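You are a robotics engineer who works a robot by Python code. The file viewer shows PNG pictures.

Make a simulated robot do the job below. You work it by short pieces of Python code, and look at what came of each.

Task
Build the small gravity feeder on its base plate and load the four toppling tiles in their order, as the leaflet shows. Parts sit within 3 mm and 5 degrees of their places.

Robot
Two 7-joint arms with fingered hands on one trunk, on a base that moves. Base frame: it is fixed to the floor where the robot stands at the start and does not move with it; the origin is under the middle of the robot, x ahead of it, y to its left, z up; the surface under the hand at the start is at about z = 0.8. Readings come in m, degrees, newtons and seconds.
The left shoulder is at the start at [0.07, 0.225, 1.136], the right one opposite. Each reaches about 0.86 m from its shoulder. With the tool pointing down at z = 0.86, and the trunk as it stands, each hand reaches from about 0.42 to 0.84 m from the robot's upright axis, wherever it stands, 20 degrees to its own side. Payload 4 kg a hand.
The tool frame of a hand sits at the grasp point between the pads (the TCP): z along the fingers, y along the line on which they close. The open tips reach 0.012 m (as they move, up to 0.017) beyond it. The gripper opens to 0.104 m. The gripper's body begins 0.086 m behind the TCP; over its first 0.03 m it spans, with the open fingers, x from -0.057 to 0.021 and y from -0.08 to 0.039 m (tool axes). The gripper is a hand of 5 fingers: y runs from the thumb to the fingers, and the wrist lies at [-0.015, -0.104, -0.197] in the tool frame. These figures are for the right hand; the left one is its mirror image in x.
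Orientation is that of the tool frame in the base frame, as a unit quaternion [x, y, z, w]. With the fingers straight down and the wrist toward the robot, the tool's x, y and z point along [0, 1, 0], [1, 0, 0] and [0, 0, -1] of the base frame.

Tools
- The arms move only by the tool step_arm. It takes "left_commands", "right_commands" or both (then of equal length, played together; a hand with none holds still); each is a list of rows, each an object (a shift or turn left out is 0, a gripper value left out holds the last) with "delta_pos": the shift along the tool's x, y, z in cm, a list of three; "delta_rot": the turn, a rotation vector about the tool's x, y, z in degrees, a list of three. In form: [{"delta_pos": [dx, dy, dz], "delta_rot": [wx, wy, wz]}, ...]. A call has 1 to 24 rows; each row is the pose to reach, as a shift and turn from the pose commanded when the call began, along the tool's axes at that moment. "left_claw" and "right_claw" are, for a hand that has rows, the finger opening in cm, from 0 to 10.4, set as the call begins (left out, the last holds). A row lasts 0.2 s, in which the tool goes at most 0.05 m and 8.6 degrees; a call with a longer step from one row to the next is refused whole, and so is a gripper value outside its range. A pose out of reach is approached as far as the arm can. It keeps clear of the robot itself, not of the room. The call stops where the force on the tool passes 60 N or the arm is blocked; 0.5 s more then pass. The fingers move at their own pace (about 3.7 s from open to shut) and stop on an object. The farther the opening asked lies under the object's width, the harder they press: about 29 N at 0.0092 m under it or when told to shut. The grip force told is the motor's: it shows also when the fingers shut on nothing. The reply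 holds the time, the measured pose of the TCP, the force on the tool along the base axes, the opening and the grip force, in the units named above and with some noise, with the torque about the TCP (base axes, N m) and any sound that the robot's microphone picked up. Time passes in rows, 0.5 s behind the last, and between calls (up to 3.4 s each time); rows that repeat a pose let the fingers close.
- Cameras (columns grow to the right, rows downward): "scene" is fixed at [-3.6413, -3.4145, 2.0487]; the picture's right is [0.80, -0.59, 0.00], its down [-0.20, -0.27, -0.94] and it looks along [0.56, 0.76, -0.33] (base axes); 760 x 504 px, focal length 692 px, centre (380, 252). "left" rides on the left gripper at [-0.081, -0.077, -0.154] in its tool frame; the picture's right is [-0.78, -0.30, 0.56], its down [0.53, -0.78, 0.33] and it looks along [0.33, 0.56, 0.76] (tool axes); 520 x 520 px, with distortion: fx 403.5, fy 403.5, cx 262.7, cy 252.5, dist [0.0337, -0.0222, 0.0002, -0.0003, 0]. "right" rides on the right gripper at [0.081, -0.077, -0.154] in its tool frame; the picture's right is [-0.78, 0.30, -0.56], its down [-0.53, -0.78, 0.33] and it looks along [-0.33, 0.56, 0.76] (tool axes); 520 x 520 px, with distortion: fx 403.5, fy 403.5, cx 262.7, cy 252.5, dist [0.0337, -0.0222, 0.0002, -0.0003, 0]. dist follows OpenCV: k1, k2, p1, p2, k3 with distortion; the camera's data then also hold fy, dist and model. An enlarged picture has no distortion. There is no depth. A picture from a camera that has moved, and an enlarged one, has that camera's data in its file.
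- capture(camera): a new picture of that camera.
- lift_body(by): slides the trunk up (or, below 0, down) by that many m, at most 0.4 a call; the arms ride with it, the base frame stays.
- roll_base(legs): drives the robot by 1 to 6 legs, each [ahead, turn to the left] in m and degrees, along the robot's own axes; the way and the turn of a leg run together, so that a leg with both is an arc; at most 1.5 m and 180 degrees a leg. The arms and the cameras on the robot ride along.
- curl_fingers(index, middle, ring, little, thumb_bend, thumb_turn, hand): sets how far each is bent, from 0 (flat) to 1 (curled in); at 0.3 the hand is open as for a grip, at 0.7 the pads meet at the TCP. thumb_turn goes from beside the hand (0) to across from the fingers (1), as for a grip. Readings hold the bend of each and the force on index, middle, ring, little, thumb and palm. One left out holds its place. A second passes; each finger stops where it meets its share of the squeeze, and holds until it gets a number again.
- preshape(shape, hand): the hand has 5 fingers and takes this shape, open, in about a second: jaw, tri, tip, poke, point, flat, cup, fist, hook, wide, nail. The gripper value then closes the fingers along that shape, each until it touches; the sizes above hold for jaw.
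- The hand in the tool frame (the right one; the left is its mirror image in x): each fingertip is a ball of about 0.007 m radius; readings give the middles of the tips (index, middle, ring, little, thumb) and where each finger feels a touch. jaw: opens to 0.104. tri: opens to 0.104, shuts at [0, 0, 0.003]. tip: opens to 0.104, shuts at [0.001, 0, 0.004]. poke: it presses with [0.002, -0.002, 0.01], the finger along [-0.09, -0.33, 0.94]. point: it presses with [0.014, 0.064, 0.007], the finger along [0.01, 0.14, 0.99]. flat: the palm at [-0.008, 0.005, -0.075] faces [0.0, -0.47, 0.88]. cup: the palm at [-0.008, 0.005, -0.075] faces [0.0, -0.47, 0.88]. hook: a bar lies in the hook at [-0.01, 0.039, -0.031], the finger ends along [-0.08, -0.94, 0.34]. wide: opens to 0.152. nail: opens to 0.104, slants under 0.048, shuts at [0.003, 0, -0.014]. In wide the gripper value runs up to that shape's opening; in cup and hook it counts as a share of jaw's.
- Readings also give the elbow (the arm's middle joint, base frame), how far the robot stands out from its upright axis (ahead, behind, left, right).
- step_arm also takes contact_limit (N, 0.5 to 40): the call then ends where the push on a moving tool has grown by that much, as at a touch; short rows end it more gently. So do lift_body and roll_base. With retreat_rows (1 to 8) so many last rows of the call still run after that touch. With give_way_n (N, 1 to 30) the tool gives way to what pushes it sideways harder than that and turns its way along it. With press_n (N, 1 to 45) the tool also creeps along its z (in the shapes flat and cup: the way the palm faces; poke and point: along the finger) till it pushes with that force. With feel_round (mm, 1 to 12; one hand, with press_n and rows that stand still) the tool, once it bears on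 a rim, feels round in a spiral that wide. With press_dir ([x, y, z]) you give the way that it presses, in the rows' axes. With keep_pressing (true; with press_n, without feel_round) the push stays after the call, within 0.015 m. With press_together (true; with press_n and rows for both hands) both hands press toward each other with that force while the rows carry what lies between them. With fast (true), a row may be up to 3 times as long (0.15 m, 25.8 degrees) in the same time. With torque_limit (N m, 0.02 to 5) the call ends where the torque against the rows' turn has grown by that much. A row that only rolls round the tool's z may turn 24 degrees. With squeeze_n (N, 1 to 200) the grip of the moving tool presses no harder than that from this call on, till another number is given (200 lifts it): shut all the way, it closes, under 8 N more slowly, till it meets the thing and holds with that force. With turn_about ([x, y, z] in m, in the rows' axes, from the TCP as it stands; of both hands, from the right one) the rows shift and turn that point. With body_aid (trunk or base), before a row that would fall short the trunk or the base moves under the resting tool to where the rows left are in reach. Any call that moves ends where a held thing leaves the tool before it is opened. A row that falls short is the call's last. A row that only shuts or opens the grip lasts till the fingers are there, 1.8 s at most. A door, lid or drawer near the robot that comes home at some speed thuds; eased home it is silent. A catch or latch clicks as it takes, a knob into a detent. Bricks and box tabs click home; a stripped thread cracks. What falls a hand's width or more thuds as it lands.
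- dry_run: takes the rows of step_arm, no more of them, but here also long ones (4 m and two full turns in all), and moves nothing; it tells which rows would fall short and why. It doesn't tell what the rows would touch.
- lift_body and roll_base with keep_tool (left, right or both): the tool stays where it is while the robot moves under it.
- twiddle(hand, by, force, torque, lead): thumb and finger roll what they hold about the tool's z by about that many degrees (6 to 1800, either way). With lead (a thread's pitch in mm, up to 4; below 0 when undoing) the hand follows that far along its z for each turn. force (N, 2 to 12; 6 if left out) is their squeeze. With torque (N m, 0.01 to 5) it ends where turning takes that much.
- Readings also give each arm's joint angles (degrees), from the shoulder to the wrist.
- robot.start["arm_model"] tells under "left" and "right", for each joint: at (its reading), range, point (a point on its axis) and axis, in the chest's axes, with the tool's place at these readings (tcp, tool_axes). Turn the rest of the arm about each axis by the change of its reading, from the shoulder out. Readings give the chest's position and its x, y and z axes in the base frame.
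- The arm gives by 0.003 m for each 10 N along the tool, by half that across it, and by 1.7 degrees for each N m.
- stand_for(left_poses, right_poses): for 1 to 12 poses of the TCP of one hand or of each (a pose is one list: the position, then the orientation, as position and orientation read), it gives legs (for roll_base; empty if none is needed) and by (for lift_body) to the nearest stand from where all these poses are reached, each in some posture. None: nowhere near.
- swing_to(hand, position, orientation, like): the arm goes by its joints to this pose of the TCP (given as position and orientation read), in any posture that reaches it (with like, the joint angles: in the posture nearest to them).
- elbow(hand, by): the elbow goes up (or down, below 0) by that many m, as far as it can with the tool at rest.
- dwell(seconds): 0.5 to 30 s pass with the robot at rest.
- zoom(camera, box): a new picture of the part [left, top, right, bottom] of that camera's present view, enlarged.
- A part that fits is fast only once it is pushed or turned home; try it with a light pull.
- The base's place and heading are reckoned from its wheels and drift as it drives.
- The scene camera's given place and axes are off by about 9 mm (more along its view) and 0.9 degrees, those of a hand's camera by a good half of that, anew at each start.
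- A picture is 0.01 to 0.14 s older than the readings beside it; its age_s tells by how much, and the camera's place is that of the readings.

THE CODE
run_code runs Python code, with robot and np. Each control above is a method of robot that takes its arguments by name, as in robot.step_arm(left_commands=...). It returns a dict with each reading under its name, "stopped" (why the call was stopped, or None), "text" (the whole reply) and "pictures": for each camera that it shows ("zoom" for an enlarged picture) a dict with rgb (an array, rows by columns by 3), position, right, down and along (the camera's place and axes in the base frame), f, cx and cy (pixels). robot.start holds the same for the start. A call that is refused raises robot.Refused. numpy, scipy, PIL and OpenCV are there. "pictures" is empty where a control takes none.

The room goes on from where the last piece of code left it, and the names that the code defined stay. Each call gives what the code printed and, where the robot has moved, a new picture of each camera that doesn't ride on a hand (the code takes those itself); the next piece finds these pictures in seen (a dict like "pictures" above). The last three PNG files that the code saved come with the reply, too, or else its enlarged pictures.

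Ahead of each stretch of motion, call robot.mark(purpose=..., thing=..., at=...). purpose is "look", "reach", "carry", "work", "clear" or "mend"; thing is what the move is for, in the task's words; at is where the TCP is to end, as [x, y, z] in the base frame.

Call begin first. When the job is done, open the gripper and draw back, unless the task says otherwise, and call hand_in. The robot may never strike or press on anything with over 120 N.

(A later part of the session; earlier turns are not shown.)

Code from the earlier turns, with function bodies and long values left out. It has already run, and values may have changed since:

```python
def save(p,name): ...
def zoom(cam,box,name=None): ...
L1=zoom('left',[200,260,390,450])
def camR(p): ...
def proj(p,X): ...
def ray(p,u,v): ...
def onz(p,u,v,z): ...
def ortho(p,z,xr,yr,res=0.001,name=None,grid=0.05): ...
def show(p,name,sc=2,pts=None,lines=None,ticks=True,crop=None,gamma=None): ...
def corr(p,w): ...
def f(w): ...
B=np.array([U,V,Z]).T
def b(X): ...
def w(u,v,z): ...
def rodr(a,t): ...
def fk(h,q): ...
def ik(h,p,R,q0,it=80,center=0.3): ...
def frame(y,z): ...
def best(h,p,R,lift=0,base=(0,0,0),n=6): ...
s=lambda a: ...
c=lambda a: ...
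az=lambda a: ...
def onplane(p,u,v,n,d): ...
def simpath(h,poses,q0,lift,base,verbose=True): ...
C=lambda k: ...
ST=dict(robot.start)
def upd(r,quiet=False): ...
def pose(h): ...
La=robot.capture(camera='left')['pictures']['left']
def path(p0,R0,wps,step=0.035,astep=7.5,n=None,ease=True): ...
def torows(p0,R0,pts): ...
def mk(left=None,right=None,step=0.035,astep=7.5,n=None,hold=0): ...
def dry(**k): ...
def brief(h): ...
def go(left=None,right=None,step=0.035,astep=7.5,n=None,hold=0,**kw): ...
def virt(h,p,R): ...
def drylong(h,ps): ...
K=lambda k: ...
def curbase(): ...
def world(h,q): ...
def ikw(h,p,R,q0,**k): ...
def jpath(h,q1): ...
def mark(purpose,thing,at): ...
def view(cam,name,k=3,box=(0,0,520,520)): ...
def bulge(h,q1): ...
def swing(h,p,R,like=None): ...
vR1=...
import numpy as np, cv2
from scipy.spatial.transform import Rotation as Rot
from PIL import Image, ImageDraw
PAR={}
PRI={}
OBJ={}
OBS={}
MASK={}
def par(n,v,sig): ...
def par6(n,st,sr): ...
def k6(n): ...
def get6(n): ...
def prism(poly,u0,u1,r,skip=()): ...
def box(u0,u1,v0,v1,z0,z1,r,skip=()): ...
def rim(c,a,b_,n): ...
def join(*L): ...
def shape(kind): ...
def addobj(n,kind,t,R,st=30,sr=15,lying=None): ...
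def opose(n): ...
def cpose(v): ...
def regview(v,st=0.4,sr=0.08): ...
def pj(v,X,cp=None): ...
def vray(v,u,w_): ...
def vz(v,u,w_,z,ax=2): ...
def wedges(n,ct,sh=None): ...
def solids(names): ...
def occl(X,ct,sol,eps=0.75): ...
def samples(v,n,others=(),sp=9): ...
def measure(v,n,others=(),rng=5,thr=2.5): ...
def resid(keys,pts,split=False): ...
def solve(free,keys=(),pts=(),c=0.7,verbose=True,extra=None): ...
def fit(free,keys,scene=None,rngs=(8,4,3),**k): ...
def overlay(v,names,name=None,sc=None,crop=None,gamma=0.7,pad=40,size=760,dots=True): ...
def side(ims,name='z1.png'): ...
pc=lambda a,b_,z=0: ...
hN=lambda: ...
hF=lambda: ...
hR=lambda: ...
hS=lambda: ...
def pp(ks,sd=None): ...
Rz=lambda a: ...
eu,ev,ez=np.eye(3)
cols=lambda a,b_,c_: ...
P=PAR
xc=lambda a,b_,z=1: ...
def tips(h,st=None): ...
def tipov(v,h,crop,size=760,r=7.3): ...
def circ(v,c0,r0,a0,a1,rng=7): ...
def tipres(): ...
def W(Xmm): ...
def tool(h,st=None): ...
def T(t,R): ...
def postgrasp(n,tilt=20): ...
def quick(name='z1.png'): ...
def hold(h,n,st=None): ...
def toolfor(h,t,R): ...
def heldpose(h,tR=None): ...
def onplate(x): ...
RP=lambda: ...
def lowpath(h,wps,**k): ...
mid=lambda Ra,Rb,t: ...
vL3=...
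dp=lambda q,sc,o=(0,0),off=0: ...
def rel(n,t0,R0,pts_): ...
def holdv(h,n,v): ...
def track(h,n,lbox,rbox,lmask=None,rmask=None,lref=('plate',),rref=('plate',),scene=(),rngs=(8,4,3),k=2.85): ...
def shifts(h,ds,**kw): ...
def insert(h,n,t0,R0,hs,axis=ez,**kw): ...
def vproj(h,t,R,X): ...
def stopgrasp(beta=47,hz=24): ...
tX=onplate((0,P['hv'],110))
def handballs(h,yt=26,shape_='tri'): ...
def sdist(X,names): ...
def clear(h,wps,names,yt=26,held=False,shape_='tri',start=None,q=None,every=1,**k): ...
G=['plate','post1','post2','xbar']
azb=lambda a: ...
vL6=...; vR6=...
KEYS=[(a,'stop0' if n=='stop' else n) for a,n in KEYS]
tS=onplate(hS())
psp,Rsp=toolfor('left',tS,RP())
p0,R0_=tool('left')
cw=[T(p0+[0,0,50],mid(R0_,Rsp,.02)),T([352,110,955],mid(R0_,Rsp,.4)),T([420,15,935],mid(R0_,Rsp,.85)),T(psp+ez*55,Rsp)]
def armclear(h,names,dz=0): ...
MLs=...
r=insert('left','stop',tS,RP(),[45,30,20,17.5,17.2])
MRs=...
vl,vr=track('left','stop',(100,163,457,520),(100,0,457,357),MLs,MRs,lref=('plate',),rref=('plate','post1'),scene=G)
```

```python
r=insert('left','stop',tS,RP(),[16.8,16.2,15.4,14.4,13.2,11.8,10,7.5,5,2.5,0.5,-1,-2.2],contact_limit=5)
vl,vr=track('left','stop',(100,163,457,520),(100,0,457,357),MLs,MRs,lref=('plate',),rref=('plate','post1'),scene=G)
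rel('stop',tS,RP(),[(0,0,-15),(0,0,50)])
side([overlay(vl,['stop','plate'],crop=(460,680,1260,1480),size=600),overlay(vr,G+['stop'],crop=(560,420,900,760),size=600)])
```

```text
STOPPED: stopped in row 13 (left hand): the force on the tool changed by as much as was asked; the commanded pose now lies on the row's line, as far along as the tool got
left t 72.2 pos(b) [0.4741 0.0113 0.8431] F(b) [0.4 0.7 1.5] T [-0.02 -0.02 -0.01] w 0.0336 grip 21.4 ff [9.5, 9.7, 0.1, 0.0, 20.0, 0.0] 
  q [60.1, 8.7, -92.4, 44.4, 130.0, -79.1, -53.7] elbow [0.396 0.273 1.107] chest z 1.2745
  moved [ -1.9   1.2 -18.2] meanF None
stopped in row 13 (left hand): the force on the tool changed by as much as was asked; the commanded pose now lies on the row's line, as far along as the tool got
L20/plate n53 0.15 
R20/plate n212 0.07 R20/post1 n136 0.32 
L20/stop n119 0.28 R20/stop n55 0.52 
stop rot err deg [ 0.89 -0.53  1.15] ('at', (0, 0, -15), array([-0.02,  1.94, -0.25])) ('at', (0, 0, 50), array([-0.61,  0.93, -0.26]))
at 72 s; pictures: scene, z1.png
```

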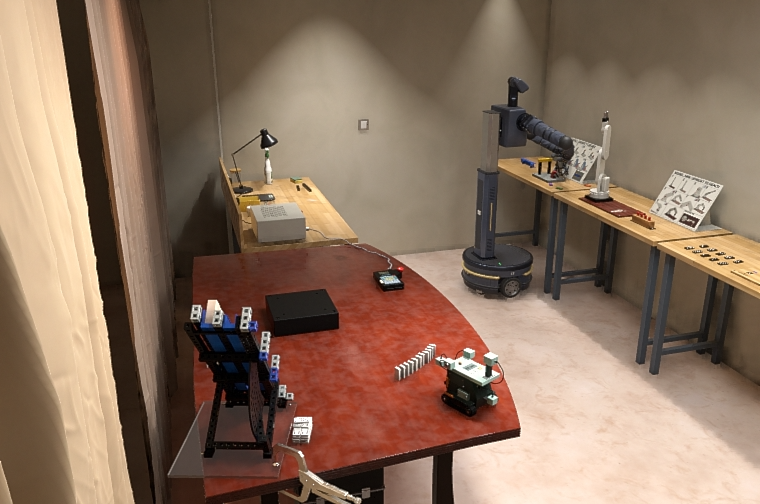

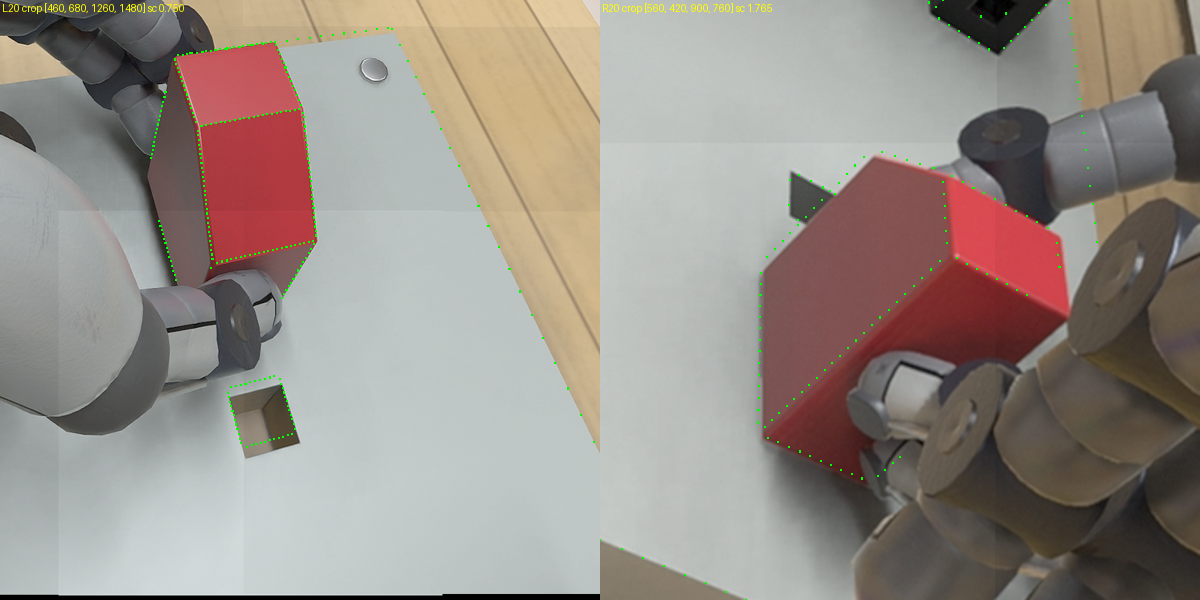

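```python
addobj('stop','stop',tS,RP(),st=.5,sr=[.2,.2,2]); fit(k6('stop'),[(vr['name'],'stop')],rngs=(5,3)); rel('stop',tS,RP(),[(0,0,0)])
def oldview(p,cam,name,k=2):
    a=p['rgb']
    if p.get('dist') is not None: a=cv2.undistort(a,np.array([[p['f'],0,p['cx']-.5],[0,p['f'],p['cy']-.5],[0,0,1]]),np.array(p['dist']))
    v=dict(rgb=cv2.resize(a,None,fx=k,fy=k,interpolation=cv2.INTER_CUBIC),f=p['f']*k,cx=p['cx']*k,cy=p['cy']*k,cam=cam,name=name,**{k_:p[k_] for k_ in('position','right','down','along')}); regview(v,st=[3,3,.5],sr=[.15,.15,.4]); return v
vA=oldview(L1,'left','A',2); vB=oldview(La,'left','Bv',2)
def rp(sl,n,u=-1):
    def f():
        a=np.radians(P['ra']); q=np.array([P['rov'],P['roz']])+np.array([np.cos(a),np.sin(a)])*sl*P['rl']+np.array([-np.sin(a),np.cos(a)])*{1:P['rh'],0:0,-1:-P['rt']}[n]; return (u*P['rw']/2,*q)
    return f
ft=lambda k,sg,u=-1:(lambda:(u*P['rw']/2,k*(P['hv']-P['rv'])+sg*P['rf']/2,k*P['rdz']))
o=(vz(vA,864,489,834)+vz(vA,814,565,834))/2
addobj('ramp','ramp',o,cols(-ez,azb(90+48),azb(48)),lying=lambda:P['rw']/2)
pts=[('A','ramp',rp(0,1),(773,297)),('A','ramp',rp(0,0),(778,376)),('A','ramp',rp(0,-1),(777,414)),('A','ramp',rp(0,1,1),(828,325)),('A','ramp',rp(0,-1,1),(837,437)),('A','ramp',ft(0,-1),(864,489)),('A','ramp',ft(0,1),(814,565)),('A','ramp',ft(1,-1),(273,519)),('A','ramp',ft(1,1),(232,584)),('A','ramp',ft(0,-1,1),(918,511)),('A','ramp',ft(1,-1,1),(344,538)),
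 ('R1','ramp',rp(0,1),(878,191)),('R1','ramp',rp(0,1,1),(843,231)),('R1','ramp',rp(1,1),(895,38)),('R1','ramp',rp(1,-1),(868,14)),('R1','ramp',ft(0,1),(795,125)),('R1','ramp',ft(0,-1),(813,152)),('Bv','ramp',rp(1,1),(516,699)),('Bv','ramp',rp(0,1),(761,669))]
RD=['ra','rov','roz','rw','rl','rf','rdz','rt','rh','rr']; par('rdz',120,.2)
solve(k6('ramp')+k6('A')+k6('Bv')+RD,pts=pts,c=20); pp(RD)
MASK['A']=[np.array([(0,350),(100,460),(190,650),(0,700)])]
sd=fit(k6('ramp')+k6('A')+k6('Bv')+RD,[('A','ramp'),('Bv','ramp'),('R1','ramp')],rngs=(5,4,3)); pp(RD+k6('A'),sd); print(opose('ramp'))
side([overlay(vA,['ramp'],crop=(0,200,1040,750),size=800),overlay(vB,['ramp'],size=400,pad=10),overlay(vR1,['ramp'],size=400,pad=10)])
```

```text
R20/stop n61 0.39 
stop rot err deg [-0.02 -0.03  0.79] ('at', (0, 0, 0), array([0.01, 0.12, 0.08]))
 [[-1.4, -0.5], [-0.8, 0.1], [2.9, -1.2], [-0.6, 1.3], [-0.6, 0.6], [-0.9, 0.8], [1.2, -1.5], [-0.1, 1.3], [0.5, -1.0], [-0.5, 0.6], [0.5, -0.3], [0.3, -0.5], [-2.0, 2.1], [0.5, 2.5], [-1.3, -0.6], [0.3, -1.0], [1.0, -0.5], [-1.2, 0.1], [0.4, 0.1]]
ra 50.06, rov -18.01, roz 29.88, rw 31.44, rl 220.03, rf 18.36, rdz 120.06, rt 7.98, rh 17.64, rr 3.00
A/ramp n334 0.17 Bv/ramp n130 0.21 R1/ramp n138 0.31 
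ra 49.97(0.07), rov -18.27(0.10), roz 30.17(0.12), rw 32.31(0.21), rl 219.49(1.06), rf 19.45(0.10), rdz 120.00(0.18), rt 8.37(0.09), rh 17.39(0.07), rr 2.70(0.28), A.0 -1.91(0.99), A.1 3.15(0.83), A.2 -0.28(0.46), A.3 0.02(0.07), A.4 0.07(0.11), A.5 0.46(0.09)
(array([517.249 , 437.4118, 816.0601]), array([[-0.    , -0.7602,  0.6497],
       [-0.0001,  0.6497,  0.7602],
       [-1.    , -0.    , -0.    ]]))
at 72 s; pictures: z1.png
```

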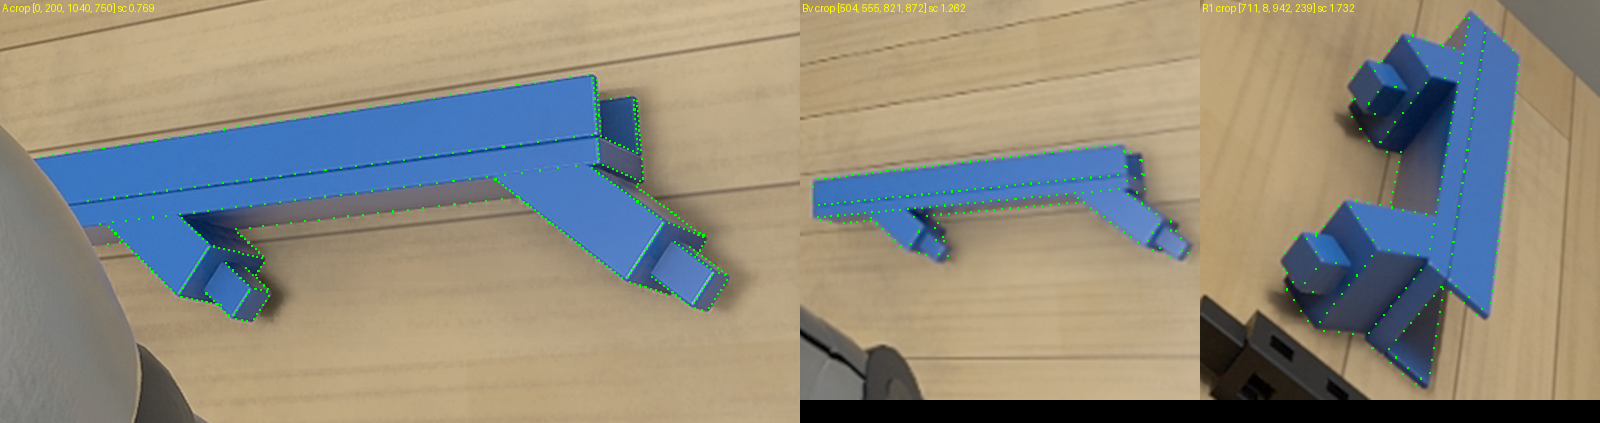

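```python
G=['plate','post1','post2','xbar','stop']
def rampgrasp(sl,tilt,roll,depth=0.3):
    t,R=opose('ramp'); a=P['ra']; tt=R@[0,c(a),s(a)]; nn=R@[0,-s(a),c(a)]; dn=R[:,0]
    Rg=Rot.from_rotvec(np.radians(roll)*np.cross(dn,nn)).as_matrix()@frame(nn,dn*c(tilt)-tt*s(tilt))
    p=t+R@[-P['rw']/2+depth,P['rov'],P['roz']]+tt*sl+nn*4.5; return p,Rg
tR=onplate(hR())
for sl in (55,68,80):
  for tilt,roll in ((10,0),(15,0),(15,4),(20,0),(25,0)):
    pg,Rg=rampgrasp(sl,tilt,roll)
    hold('left','ramp',dict(left_position=W(pg),left_orientation=Rot.from_matrix(B@Rg).as_quat())); pp_,Rp_=toolfor('left',tR,RP())
    print(sl,tilt,roll,end=' '); clear('left',[T(pp_,Rp_)],G,yt=27,start=T(pp_+ez,Rp_),q=ikw('left',*T(pp_,Rp_),[10,45,-70,109,37,36,-64])[0])
print(Rg, rampgrasp(68,15,4)[1])
```

```text
55 10 0 [454.  68. 895.] mg 43   | hand: bench -7, post1 24 | arm: bench 29
55 15 0 [454.  68. 895.] mg 41   | hand: bench -1, xbar 21 | arm: bench 39
55 15 4 [454.  68. 895.] mg 43   | hand: bench -9, xbar 18 | arm: bench 29
55 20 0 [454.  68. 895.] mg 38   | hand: bench 8, xbar 17 | arm: bench 49
55 25 0 [454.  68. 895.] mg 36   | hand: xbar 14, post1 16 | arm: bench 60
68 10 0 [454.  76. 905.] mg 41   | hand: bench -6, post1 16 | arm: bench 38
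68 15 0 [454.  76. 905.] mg 38   | hand: bench 5, xbar 13 | arm: bench 48
68 15 4 [454.  76. 905.] mg 41   | hand: bench -6, xbar 11 | arm: bench 39
68 20 0 [454.  76. 905.] mg 36   | hand: xbar 9, post1 11 | arm: bench 59
68 25 0 [454.  76. 905.] mg 34   | hand: xbar 7, post1 9 | arm: bench 69
80 10 0 [454.  84. 914.] mg 39   | hand: bench -0, post1 9 | arm: bench 47
80 15 0 [454.  84. 914.] mg 36   | hand: post1 6, xbar 9 | arm: bench 57
80 15 4 [454.  84. 914.] mg 39   | hand: bench 1, post1 3 | arm: bench 48
80 20 0 [454.  84. 914.] mg 34   | hand: post1 4, xbar 7 | arm: bench 68
80 25 0 [454.  84. 914.] mg 32   | hand: post1 1, xbar 6 | arm: bench 79
[[ 0.0078  1.     -0.0036]
 [ 0.9062 -0.0086 -0.4227]
 [-0.4227 -0.     -0.9063]] [[ 0.0263  0.9975  0.0652]
 [ 0.9657 -0.0086 -0.2594]
 [-0.2582  0.0698 -0.9636]]
at 72 s; pictures: none, as the robot has not moved
```

```python
def ballov(v,h,crop,yt,size=700,shape_='tri'):
    im=Image.fromarray((255*(v['rgb']/255.)**.7).astype(np.uint8)).crop(crop); sc=size/im.width; im=im.resize((size,round(im.height*sc)),Image.BICUBIC); d=ImageDraw.Draw(im)
    ct,cR=cpose(v); t,R=tool(h,v['st']); Hb=handballs(h,yt,shape_)
    for x in np.r_[Hb[::6],Hb[5::6]]:
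        X=t+R@x[:3]; e=X-ct
        if e@cR[:,2]<x[3]+25: continue
        a=np.cross(e,ez); a/=np.linalg.norm(a); b2=np.cross(e,a); b2/=np.linalg.norm(b2)
        for th in range(0,360,6):
            u,w_=(pj(v,X+x[3]*(a*c(th)+b2*s(th)))[0]-crop[:2])*sc; d.rectangle([u-1,w_-1,u,w_],fill=(0,255,0))
    return np.array(im)
vRn=view('right','Rn',k=2.85,box=(163,0,520,357)); regview(vRn)
side([ballov(vL3,'left',(0,400,1000,1400),15),ballov(vRn,'left',(660,0,1482,822),25)])
t,R=tool('left',vL3['st'])
for nm,q,x in [('DIP',(737,780),-17),('PIP',(659,682),-20),('MCP',(400,575),-13),('thumb IP',(768,1080),-9)]:
    o,d=vray(vL3,*q); o=R.T@(o-t); d=R.T@d; print(nm,o+d*(x-o[0])/d[0])
print('bench edge',vz(vL6,612/.513,15/.513,800),vz(vL6,480/.513,285/.513,800),vz(vR6,(905-760)/.513,5/.513,800))
```

```text
DIP [-17.      16.6724 -15.6483]
PIP [-20.      25.7353 -36.2983]
MCP [-13.      27.7148 -80.2312]
thumb IP [ -9.     -31.6342 -21.456 ]
bench edge [303.4948 355.3798 800.    ] [302.5689 271.2356 800.    ] [299.2534 255.4148 800.    ]
at 72 s; pictures: z1.png
```

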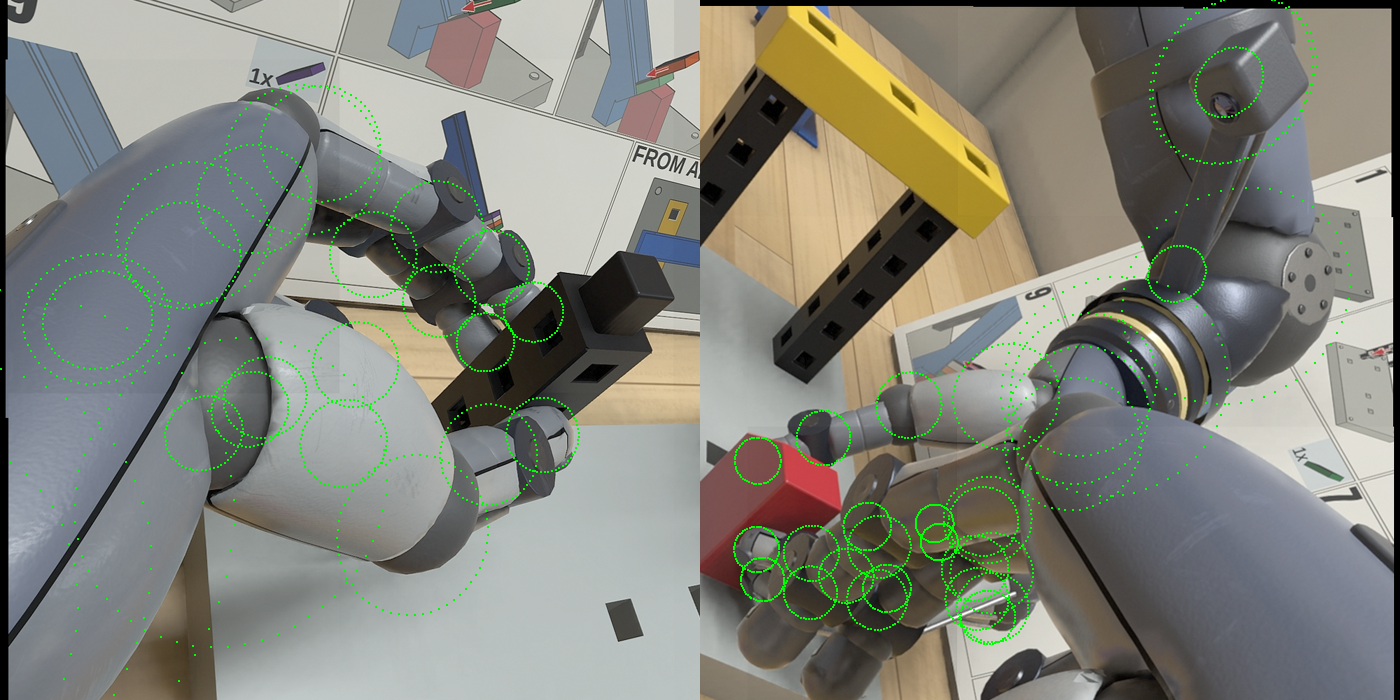

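```python
pg,Rg=rampgrasp(60,20,0,2.5); p0,R0_=tool('left')
lw=[T(p0+[0,0,60],mid(R0_,Rg,.03)),T([480,70,990],mid(R0_,Rg,.3)),T([505,230,995],mid(R0_,Rg,.6)),T(pg-Rg[:,2]*45,Rg)]
q=clear('left',lw,G+['ramp'],yt=35); r=dry(left=lw)
hold('left','ramp',dict(left_position=W(pg),left_orientation=Rot.from_matrix(B@Rg).as_quat())); pp_,Rp_=toolfor('left',tR,RP())
cw=[T(pg+ez*50,Rg),T([370,300,960],mid(Rg,Rp_,.5)),T([345,110,965],mid(Rg,Rp_,.85)),T(pp_+[-55,-18,38],Rp_),T(pp_+[0,0,23],Rp_)]
print(); q=clear('left',cw,G,yt=18,held=True,start=T(pg,Rg),q=q); print(q)
drylong('left',lw+[T(pg,Rg)]+cw+[T(pp_,Rp_)]);
```

```text
[474.  11. 862.] mg 35   | hand: stop 6, plate 26 | arm: leaflet 39
[474.  11. 896.] mg 37   | hand: stop 7, xbar 46 | arm: leaflet 59
[475.  16. 929.] mg 42   | hand: stop 39, xbar 58 | arm: leaflet 91
[476.  34. 962.] mg 46   | hand: xbar 57, post2 71 | arm: leaflet 126
[479.  57. 985.] mg 49   | hand: xbar 54, post1 69 | arm: leaflet 157
[481.  81. 991.] mg 47   | hand: xbar 47, post1 61 | arm: xbar 176
[486. 112. 993.] mg 44   | hand: xbar 46, post2 54 | arm: leaflet 193
[492. 149. 994.] mg 42   | hand: xbar 36, post2 43 | arm: leaflet 207
[498. 187. 995.] mg 40   | hand: xbar 37, post2 45 | arm: leaflet 226
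[504. 223. 995.] mg 39   | hand: xbar 56, post2 66 | arm: leaflet 247
[509. 256. 994.] mg 40   | hand: xbar 80, post2 91 | arm: leaflet 265
[515. 289. 989.] mg 42   | hand: xbar 108, post2 119 | arm: leaflet 281
[520. 321. 982.] mg 44   | hand: leaflet 127, ramp 132 | arm: ramp 284
[526. 353. 971.] mg 47   | hand: ramp 122, leaflet 134 | arm: ramp 274
[531. 385. 958.] mg 50   | hand: ramp 109, bench 141 | arm: ramp 262
[537. 417. 942.] mg 50   | hand: ramp 94, bench 126 | arm: ramp 247
[542. 448. 924.] mg 47   | hand: ramp 77, bench 109 | arm: ramp 229
[548. 479. 905.] mg 45   | hand: ramp 57, bench 90 | arm: ramp 210
[553. 509. 883.] mg 42   | hand: ramp 38, bench 69 | arm: ramp 188
[556. 524. 872.] mg 42   | hand: ramp 32, bench 58 | arm: ramp 177
[20] every row is in reach
left fingertips at the last pose, as now bent (base frame): [[0.721, 0.284, 0.87], [0.726, 0.299, 0.863], [0.714, 0.345, 0.924], [0.717, 0.358, 0.923], [0.678, 0.309, 0.867]]

[556. 508. 849.] mg 43   | hand: bench 35, leaflet 228 | arm: bench 187 | part: bench 20
[556. 508. 880.] mg 46   | hand: bench 66, leaflet 232 | arm: bench 217 | part: bench 50
[550. 503. 896.] mg 43   | hand: bench 83, leaflet 231 | arm: bench 227 | part: bench 60
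[534. 489. 910.] mg 36   | hand: bench 96, leaflet 226 | arm: bench 234 | part: bench 68
[511. 467. 923.] mg 10   | hand: bench 107, leaflet 221 | arm: bench 238 | part: bench 75
[483. 440. 934.] mg 0   | hand: bench 117, leaflet 219 | arm: bench 240 | part: bench 80
[453. 410. 943.] mg 7   | hand: bench 125, leaflet 224 | arm: bench 239 | part: bench 83
[424. 378. 950.] mg 2   | hand: bench 131, xbar 196 | arm: bench 237 | part: bench 86
[398. 346. 955.] mg 0 ERR  | hand: bench 135, xbar 164 | arm: bench 247 | part: bench 87
[378. 315. 959.] mg 0 ERR  | hand: xbar 136, bench 138 | arm: bench 261 | part: bench 85
[365. 288. 961.] mg 0 ERR  | hand: xbar 113, post1 126 | arm: bench 267 | part: xbar 79
[354. 256. 962.] mg 0 ERR  | hand: xbar 90, post1 104 | arm: bench 276 | part: xbar 58
[345. 220. 963.] mg 0 ERR  | hand: xbar 73, post1 87 | arm: bench 283 | part: xbar 49
[339. 183. 964.] mg 0 ERR  | hand: xbar 67, post1 80 | arm: bench 283 | part: xbar 47
[338. 148. 965.] mg 0 ERR  | hand: xbar 67, post1 79 | arm: bench 284 | part: xbar 48
[343. 116. 965.] mg 0 ERR  | hand: xbar 65, post1 77 | arm: bench 284 | part: xbar 47
[359.  86. 960.] mg 0 ERR  | hand: xbar 57, post1 69 | arm: bench 286 | part: xbar 40
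[384.  59. 946.] mg 0 ERR  | hand: xbar 58, post1 66 | arm: bench 289 | part: xbar 31
[407.  54. 934.] mg 0 ERR  | hand: xbar 49, post1 56 | arm: bench 294 | part: plate 21
[438.  64. 925.] mg 0 ERR  | hand: xbar 25, post1 31 | arm: bench 299 | part: stop 8
[456.  71. 922.] mg 0 ERR  | hand: xbar 13, post1 16 | arm: bench 300 | part: plate 8
[ 136.564   147.     -147.      144.      118.7679   -6.2901 -171.6122]
every row is in reach
left
at 72 s; pictures: scene
```

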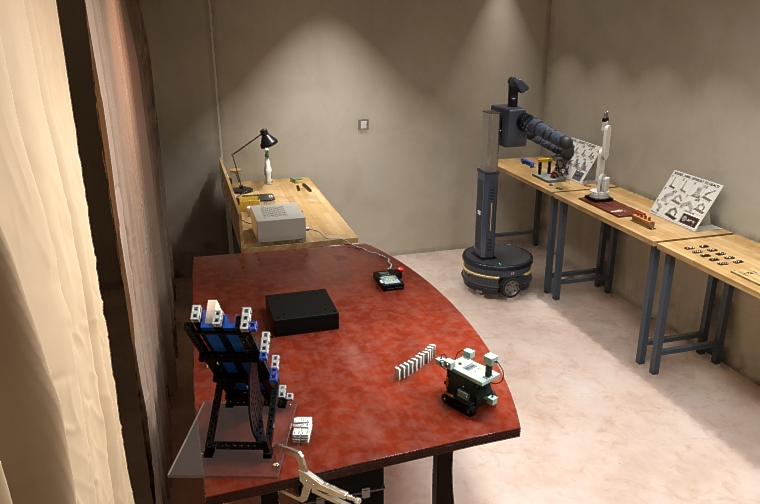

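```python
mark('clear','red stop',W(p0+ez*60))
r=shifts('left',[(0,0,.3),(0,0,.5),(0,0,.6)],left_claw=5.2)
p0,R0_=tool('left')
lw=[T(p0+[0,0,60],mid(R0_,Rg,.03)),T([480,70,990],mid(R0_,Rg,.3)),T([505,230,995],mid(R0_,Rg,.6)),T(pg-Rg[:,2]*45,Rg)]
if ST['left_width']>0.046:
    mark('reach','blue ramp',W(pg)); go(left=lw)
    vL7=view('left','L7',k=2.85); regview(vL7,st=.6,sr=.15)
    vR7=view('right','R7',k=2.85,box=(0,0,357,520)); regview(vR7,st=.6,sr=.15)
    side([overlay(vL7,['ramp'],crop=(0,0,1482,1482)),overlay(vR7,G,crop=(0,0,1100,1100))])
```

```text
left t 73.8 pos(b) [0.474  0.0101 0.843 ] F(b) [-0.5 -0.3  0.1] T [-0.03 -0.02  0.  ] w 0.0522 grip 0.2 ff [0.1, 0.0, 0.0, 0.1, 0.1, 0.0] 
  q [60.1, 8.8, -92.4, 44.7, 130.0, -79.0, -53.6] elbow [0.398 0.276 1.109] chest z 1.2745
  moved [-0.1 -1.2 -0.1] meanF None
left t 78.3 pos(b) [0.5561 0.5232 0.8717] F(b) [-0.3 -0.4 -0.2] T [-0.    0.04 -0.04] w 0.0522 grip 0.0 ff [0.0, 0.0, 0.0, 0.1, 0.0, 0.0] 
  q [56.5, 74.1, -88.8, 68.6, 140.3, -29.8, -37.9] elbow [0.198 0.55  1.216] chest z 1.2767
  err mm [ 0.2 -0.7 -0.3] deg [-0.19 -0.04 -0.18]
left joints allow a turn about the tool's z of: [50.0, 0.0]
at 78 s; pictures: scene, z1.png
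```

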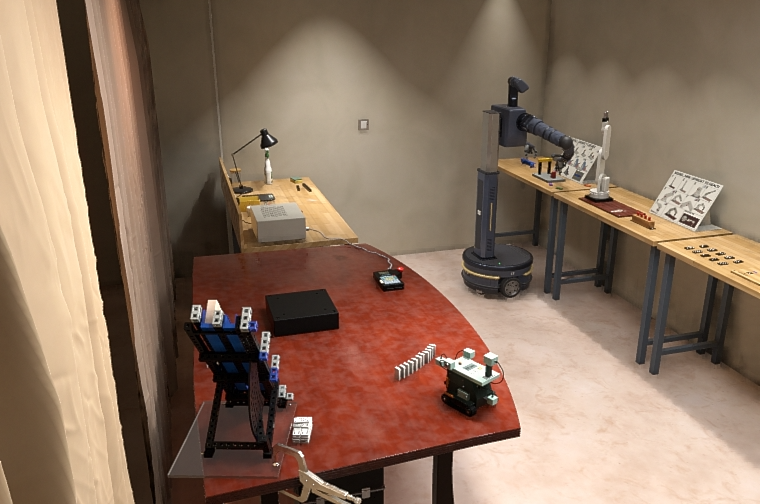

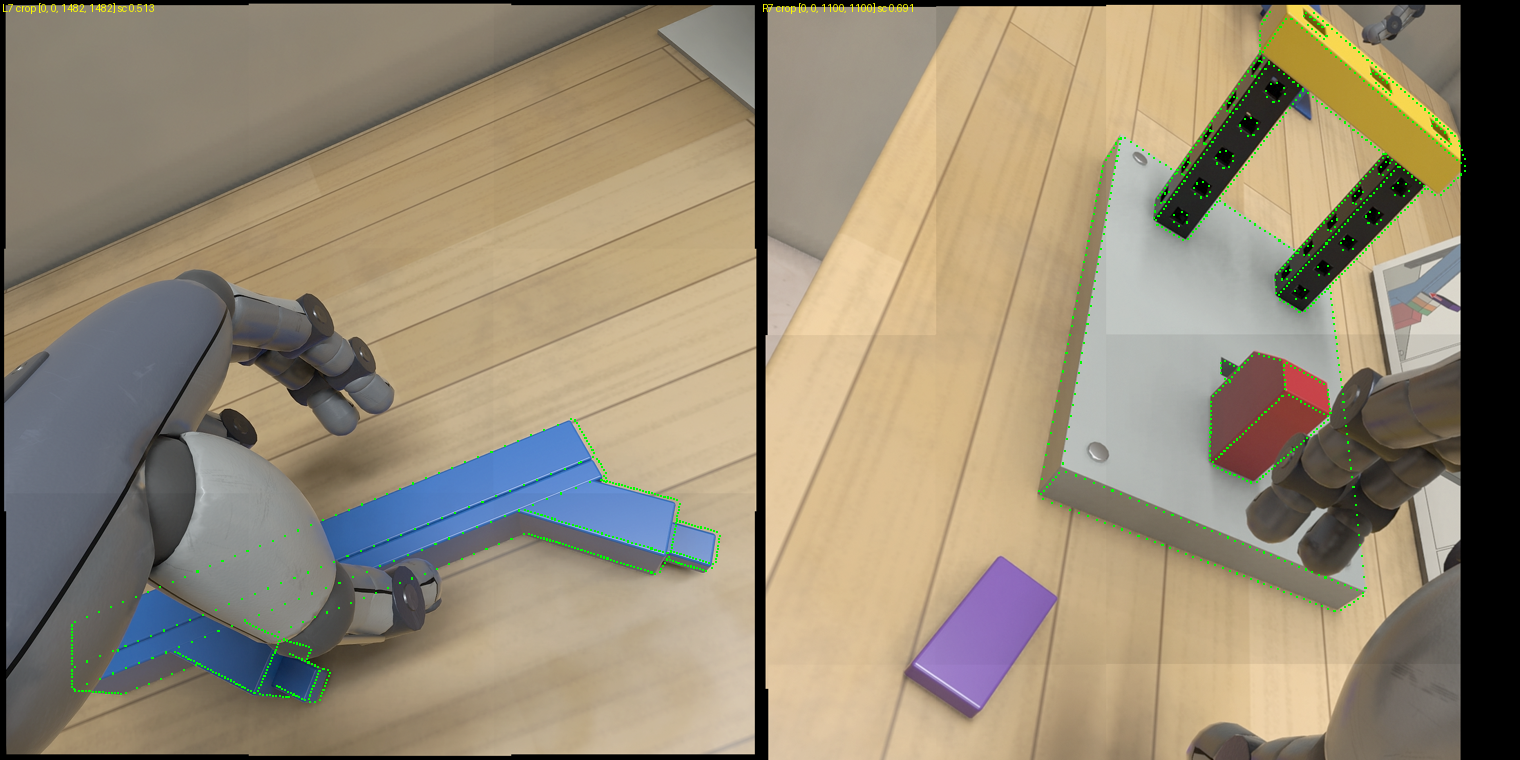

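```python
MASK['L7']=[dp([(0,380),(200,260),(400,380),(360,440),(290,480),(325,520),(340,558),(440,555),(445,620),(310,662),(275,655),(153,592),(105,680),(30,760),(0,760)],.513)]
sd=fit(k6('ramp')+k6('A')+k6('Bv')+k6('L7')+RD,[('A','ramp'),('Bv','ramp'),('R1','ramp'),('L7','ramp')],rngs=(8,4,3)); pp(RD+k6('L7'),sd); print(opose('ramp'))
fit(k6('R7'),[('R7','plate'),('R7','post1')],scene=G,rngs=(6,3))
addobj('xbar','xbar',tX,RP(),st=[1,1,.1],sr=[.1,.1,1]); fit(k6('xbar'),[('R7','xbar')],scene=G,rngs=(4,3)); rel('xbar',tX,RP(),[(0,0,10)])
pg,Rg=rampgrasp(60,20,0,2.5)
hold('left','ramp',dict(left_position=W(pg),left_orientation=Rot.from_matrix(B@Rg).as_quat())); pp_,Rp_=toolfor('left',tR,RP())
def carryramp(p0,R0_): return [T(p0+ez*45,R0_),T([500,330,1010],mid(R0_,Rp_,.3)),T([465,140,1050],mid(R0_,Rp_,.7)),T(pp_+[-12,-14,85],Rp_),T(pp_+[-3,-4,45],Rp_),T(pp_+[0,0,25],Rp_)]
cw=carryramp(pg,Rg)
q=ikw('left',*T(pg,Rg),ST['left_joint angles'],center=0)[0]
q=clear('left',cw,G,yt=18,held=True,start=T(pg,Rg),q=q); print(q)
pts_=path(*T(pg,Rg),cw); print(len(pts_))
drylong('left',([T(pg,Rg)]+pts_[::-1][::2][::-1]+[T(pp_,Rp_)]));
for q0 in ([10,45,-70,109,37,36,-64],[-13,39,-43,109,37,36,-64],[40,25,-104,79,-114,-56,115]):
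    q,e,mg=ikw('left',*T(pp_,Rp_),q0,center=0); print(q.round(),mg,b(world('left',q)[2][3]))
```

```text
A/ramp n334 0.24 Bv/ramp n130 0.20 R1/ramp n128 0.34 L7/ramp n285 0.33 
ra 49.91(0.05), rov -18.31(0.07), roz 30.36(0.07), rw 32.44(0.17), rl 218.89(0.40), rf 19.38(0.07), rdz 120.01(0.15), rt 8.35(0.07), rh 17.29(0.06), rr 2.87(0.28), L7.0 -0.57(0.35), L7.1 -0.55(0.47), L7.2 0.15(0.24), L7.3 -0.16(0.09), L7.4 -0.10(0.09), L7.5 0.00(0.08)
(array([517.3563, 437.7032, 816.126 ]), array([[-0.0002, -0.7603,  0.6495],
       [-0.0001,  0.6495,  0.7603],
       [-1.    ,  0.0001, -0.0002]]))
R7/plate n222 0.06 R7/post1 n136 0.35 
R7/xbar n140 0.45 
xbar rot err deg [ 0.08 -0.02 -0.32] ('at', (0, 0, 10), array([-0.36,  0.12,  0.05]))
[556. 509. 848.] mg 25   | hand: bench 34, leaflet 228 | arm: bench 185 | part: bench 18
[556. 509. 879.] mg 32   | hand: bench 66, leaflet 232 | arm: bench 216 | part: bench 49
[553. 500. 905.] mg 35   | hand: bench 92, leaflet 228 | arm: bench 237 | part: bench 69
[546. 480. 929.] mg 40   | hand: bench 115, leaflet 217 | arm: bench 256 | part: bench 89
[537. 452. 951.] mg 45   | hand: bench 136, leaflet 203 | arm: bench 272 | part: bench 106
[526. 419. 971.] mg 35   | hand: bench 155, leaflet 191 | arm: bench 285 | part: bench 122
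[515. 384. 988.] mg 27   | hand: bench 172, leaflet 184 | arm: bench 296 | part: bench 135
[ 505.  350. 1003.] mg 19   | hand: xbar 182, leaflet 183 | arm: xbar 299 | part: xbar 118
[ 498.  320. 1013.] mg 13   | hand: xbar 159, post2 169 | arm: xbar 281 | part: xbar 92
[ 491.  287. 1023.] mg 8   | hand: xbar 136, post2 147 | arm: xbar 261 | part: xbar 66
[ 485.  252. 1033.] mg 4   | hand: xbar 118, post2 128 | arm: xbar 242 | part: xbar 39
[ 479.  217. 1040.] mg 1   | hand: xbar 100, post1 114 | arm: xbar 225 | part: xbar 24
[ 473.  183. 1046.] mg 0 ERR  | hand: xbar 89, post1 101 | arm: xbar 207 | part: xbar 22
[ 468.  153. 1050.] mg 0 ERR  | hand: xbar 87, post1 96 | arm: xbar 192 | part: xbar 24
[ 462.  127. 1049.] mg 1   | hand: xbar 86, post1 94 | arm: xbar 181 | part: xbar 35
[ 455.  100. 1038.] mg 4   | hand: xbar 78, post1 87 | arm: xbar 162 | part: xbar 49
[ 449.   76. 1020.] mg 9   | hand: xbar 66, post1 75 | arm: xbar 142 | part: stop 66
[445.  60. 998.] mg 16   | hand: xbar 49, post1 61 | arm: xbar 124 | part: stop 42
[446.  58. 974.] mg 22   | hand: xbar 30, post1 44 | arm: xbar 111 | part: stop 24
[454.  68. 940.] mg 29   | hand: xbar 13, post1 20 | arm: bench 94 | part: stop 13
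[456.  71. 924.] mg 33   | hand: xbar 12, post1 16 | arm: bench 77 | part: plate 10
[  28.442    47.9444  -94.8089  111.1807 -101.0839  -51.8562   87.4512]
21
left hand would fall short: row 8, 9 (row 8: joint 4 at its end (1 is at the shoulder); short by 0.013 m and 2.0 degrees; another posture of the arm reaches the last pose; with body_aid the robot looks for a place from which the rows are in reach)
left 
[ -1.  41. -58. 106.  49.  34. -74.] 38.10658485445357 [0.1134 0.4387 1.016 ]
[ -8.  37. -48. 106.  35.  29. -64.] 38.10479843016452 [0.0818 0.4197 1.004 ]
[  30.   46.  -98.  106. -103.  -55.   90.] 38.090038034389096 [0.2244 0.4604 1.062 ]
at 78 s; pictures: scene
```

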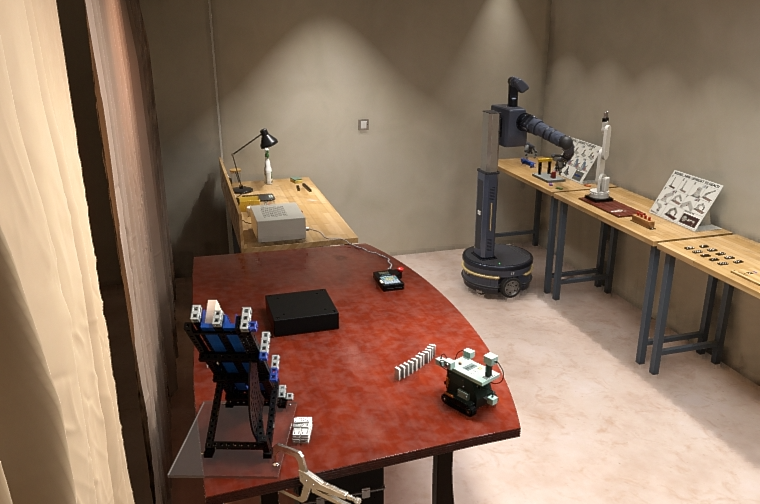

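```python
def carryramp(p0,R0_): return [T(p0+ez*45,R0_),T([550,330,1005],mid(R0_,Rp_,.38)),T([525,140,1052],mid(R0_,Rp_,.8)),T(pp_+[12,-14,85],Rp_),T(pp_+[0,-4,45],Rp_),T(pp_+[0,0,27],Rp_)]
cw=carryramp(pg,Rg)
q=ikw('left',*T(pg,Rg),ST['left_joint angles'],center=0)[0]
q=clear('left',cw,G,yt=18,held=True,start=T(pg,Rg),q=q,every=2); print(q)
pts_=path(*T(pg,Rg),cw); print(len(pts_))
r=drylong('left',([T(pg,Rg)]+pts_+[T(pp_,Rp_)])[:24])
if r['text'].startswith('every'):
    go(left=[T(pg,Rg)],n=4,left_claw=4.2)
    print(tips('left')); 
    vq=view('left','Lq',k=1.8,box=(150,200,439,489)); regview(vq); overlay(vq,['ramp'],'z1.png',size=700,crop=(270,360,790,880));
```

```text
[556. 509. 848.] mg 25   | hand: bench 34, leaflet 228 | arm: bench 185 | part: bench 18
[556. 499. 905.] mg 33   | hand: bench 92, leaflet 226 | arm: bench 235 | part: bench 68
[555. 446. 951.] mg 46   | hand: bench 135, leaflet 189 | arm: bench 265 | part: bench 101
[553. 374. 987.] mg 31   | hand: leaflet 151, bench 169 | arm: bench 281 | part: leaflet 120
[ 549.  309. 1013.] mg 21   | hand: leaflet 141, xbar 152 | arm: xbar 254 | part: xbar 87
[ 544.  240. 1035.] mg 14   | hand: xbar 112, post2 123 | arm: xbar 208 | part: xbar 33
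[ 535.  172. 1049.] mg 11   | hand: xbar 90, post2 98 | arm: xbar 166 | part: xbar 19
[ 513.  115. 1046.] mg 12   | hand: xbar 84, post2 90 | arm: xbar 131 | part: xbar 37
[ 477.   64. 1002.] mg 19   | hand: xbar 44, post1 53 | arm: xbar 97 | part: stop 47
[456.  67. 942.] mg 29   | hand: xbar 12, post1 20 | arm: bench 96 | part: stop 14
[456.  71. 926.] mg 32   | hand: xbar 11, post1 16 | arm: bench 79 | part: plate 12
[  12.3934   47.096   -74.6643  111.5908 -111.0773  -40.6021   91.5706]
20
every row is in reach
left 
left t 79.6 pos(b) [0.5579 0.5074 0.8295] F(b) [ 0.5 -0.   0.1] T [-0.01 -0.04 -0.03] w 0.0419 grip 0.0 ff [0.1, 0.0, 0.0, 0.0, 0.0, 0.0] 
  q [50.4, 69.9, -86.4, 65.9, 143.4, -25.9, -42.2] elbow [0.207 0.542 1.193] chest z 1.2767
  err mm [ 2.  -1.4 -0.3] deg [ 0.17 -0.11  0.  ]
left joints allow a turn about the tool's z of: [40.0, -10.0]
[[585.9352 498.0486 828.6023]
 [586.1643 514.5192 821.8084]
 [551.1265 549.8737 874.2506]
 [550.6095 561.8015 875.4752]
 [528.3978 506.5041 826.3458]]
at 80 s; pictures: scene, z1.png
```

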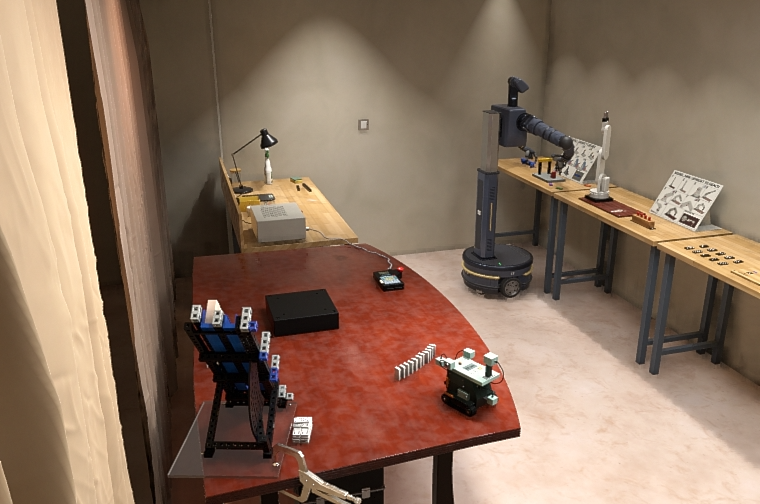

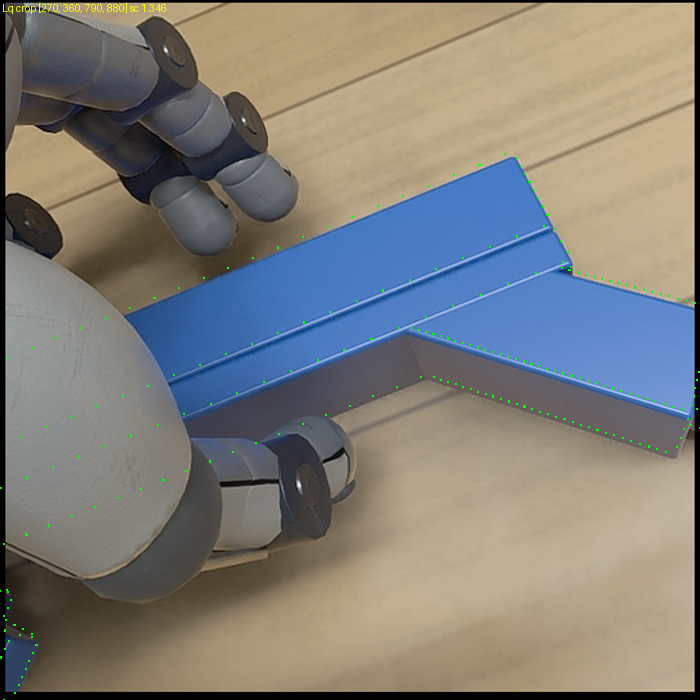

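```python
r=go(left=[T(pg*.5+tool('left')[0]*.5,Rg)],hold=6,left_claw=1.2); print(ST['left_fingertips'],ST.get('left_touch')); print(tips('left'))
vq=view('left','Lq',k=2.85,box=(0,163,520,520)); regview(vq); overlay(vq,['ramp'],'z1.png',size=1100,crop=(0,500,1482,1482));
```

```text
left t 81.4 pos(b) [0.5561 0.5101 0.8313] F(b) [0.6 1.5 2.8] T [0.06 0.07 0.03] w 0.0133 grip 8.7 ff [6.1, 2.6, 0.1, 0.1, 7.2, 0.0] 
  q [50.4, 70.0, -86.3, 65.8, 143.3, -26.2, -42.2] elbow [0.206 0.543 1.193] chest z 1.2767
  err mm [-0.9  2.   1.6] deg [ 0.24 -0.    0.08]
left joints allow a turn about the tool's z of: [40.0, -10.0]
[[-0.0086, 0.0118, 0.0032], [0.0092, 0.0086, 0.0008], [0.0252, -0.0068, -0.0642], [0.0371, -0.0066, -0.0688], [-0.0003, -0.0115, 0.0014]] [[-0.0091, 0.0155, -0.0115], [0.01, 0.0046, 0.0035], None, None, [-0.0004, -0.0067, -0.0003]]
[[567.8001 500.9034 831.1944]
 [564.7012 518.4846 827.4342]
 [549.5276 555.6116 883.1972]
 [549.8016 568.3647 883.5019]
 [544.5491 509.4581 830.0863]]
at 81 s; pictures: scene, z1.png
```

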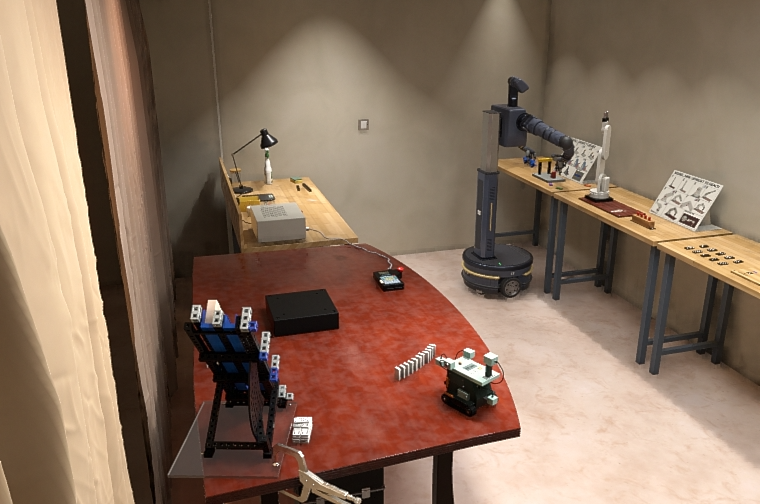

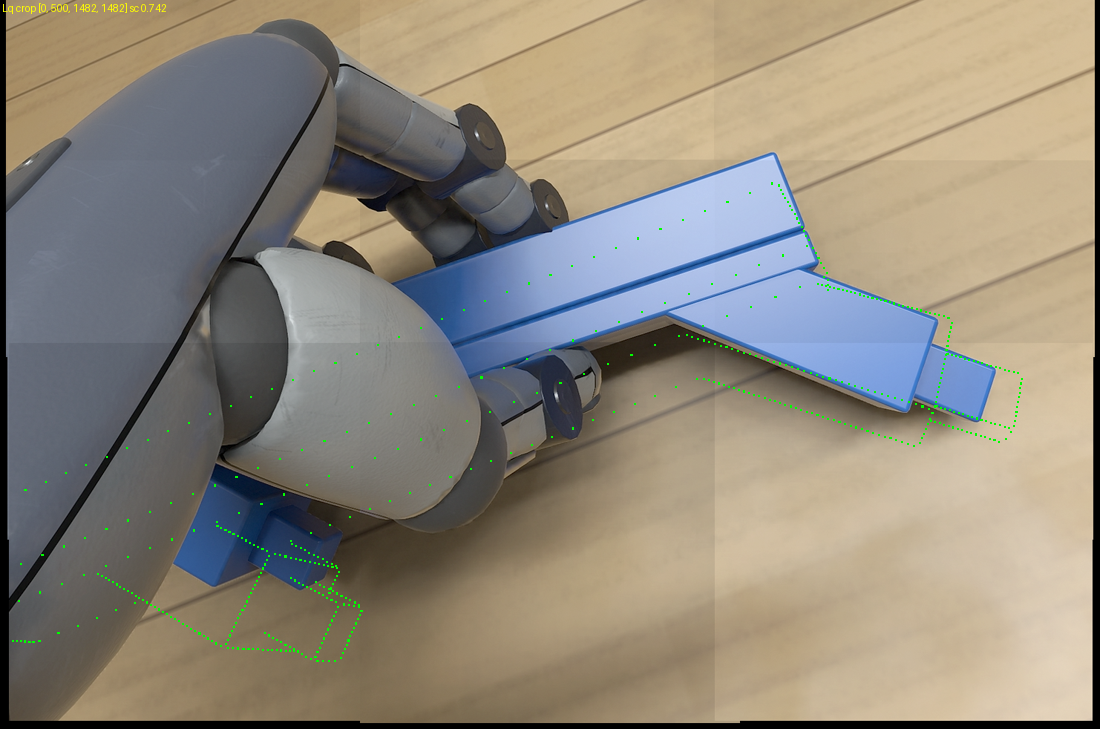

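```python
t0r,R0r=opose('ramp')
OBJ['ramp0']=dict(OBJ['ramp'])
for i in range(6): PAR['ramp0.%d'%i]=PAR['ramp.%d'%i]; PRI['ramp0.%d'%i]=PRI['ramp.%d'%i]
for k in list(OBS):
    if k[1]=='ramp': OBS[(k[0],'ramp0')]=OBS[k]
addobj('ramp','ramp',t0r,R0r,st=20,sr=30)
d_=lambda q:dp(q,.742,(0,500))
pts=[('Lq','ramp',rp(0,1),d_((775,152))),('Lq','ramp',rp(0,-1),d_((819,265))),('Lq','ramp',ft(0,-1),d_((938,318))),('Lq','ramp',ft(0,1),d_((909,413))),('Lq','ramp',ft(1,1),d_((214,586))),('Lq','ramp',(-6,6,-15),d_((979,421))),('Lq','ramp',(-6,98,105),d_((300,589)))]
solve(k6('ramp'),pts=pts,c=20)
MLr=[dp([(0,230),(270,15),(340,50),(500,100),(572,222),(398,286),(470,374),(580,343),(605,375),(580,440),(500,510),(430,536),(218,466),(175,563),(60,725),(0,725)],.742,(0,500))]
MASK['Lq']=MLr
fit(k6('ramp'),[('Lq','ramp')],rngs=(6,4,3))
t,R=opose('ramp'); print('rot',np.degrees(Rot.from_matrix(R@R0r.T).as_rotvec()))
def inramp(X):
    t,R=opose('ramp'); x=(np.atleast_2d(X)-t)@R-[-P['rw']/2,P['rov'],P['roz']]; a=P['ra']; return np.c_[x[:,1]*c(a)+x[:,2]*s(a),-x[:,1]*s(a)+x[:,2]*c(a),x[:,0]].round(1)
print('tips s,n,depth',inramp(tips('left'))); tt_,Rt_=tool('left'); print('touch',inramp([tt_+Rt_@np.array(x)*1000 for x in ST['left_touch'] if x is not None]))
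E=shape('ramp')[0]; X=np.r_[E[:,:3],E[:,3:6]]@R.T+t; o=np.argsort(X[:,2]); print(np.unique(X[o[:16]].round(1),axis=0))
side([overlay(vq,['ramp'],size=900,crop=(0,500,1482,1482)),zoom('scene',[512,148,548,174])['rgb']])
```

```text
[[0.4, -1.4], [1.0, -2.7], [1.2, 1.8], [-1.9, -1.7], [0.4, -0.3], [-1.6, 2.6], [0.7, 1.7]]
Lq/ramp n225 0.50 
rot [ -1.3648 -16.2132  -4.2507]
tips s,n,depth [[ 52.3   8.6  12.7]
 [ 69.6   3.3  14.8]
 [104.7   1.5 -44.2]
 [117.4   0.9 -44.9]
 [ 58.9 -14.6   7. ]]
touch [[56.9 15.8  0.1]
 [69.2 -1.3 16.4]
 [59.7 -9.6  6.7]]
[[521.  446.8 799. ]
 [534.2 433.2 803.2]
 [540.2 596.8 799.2]
 [553.4 583.2 803.5]
 [567.4 625.2 806.1]
 [570.9 667.5 805.6]]
at 81 s; pictures: z1.png
```

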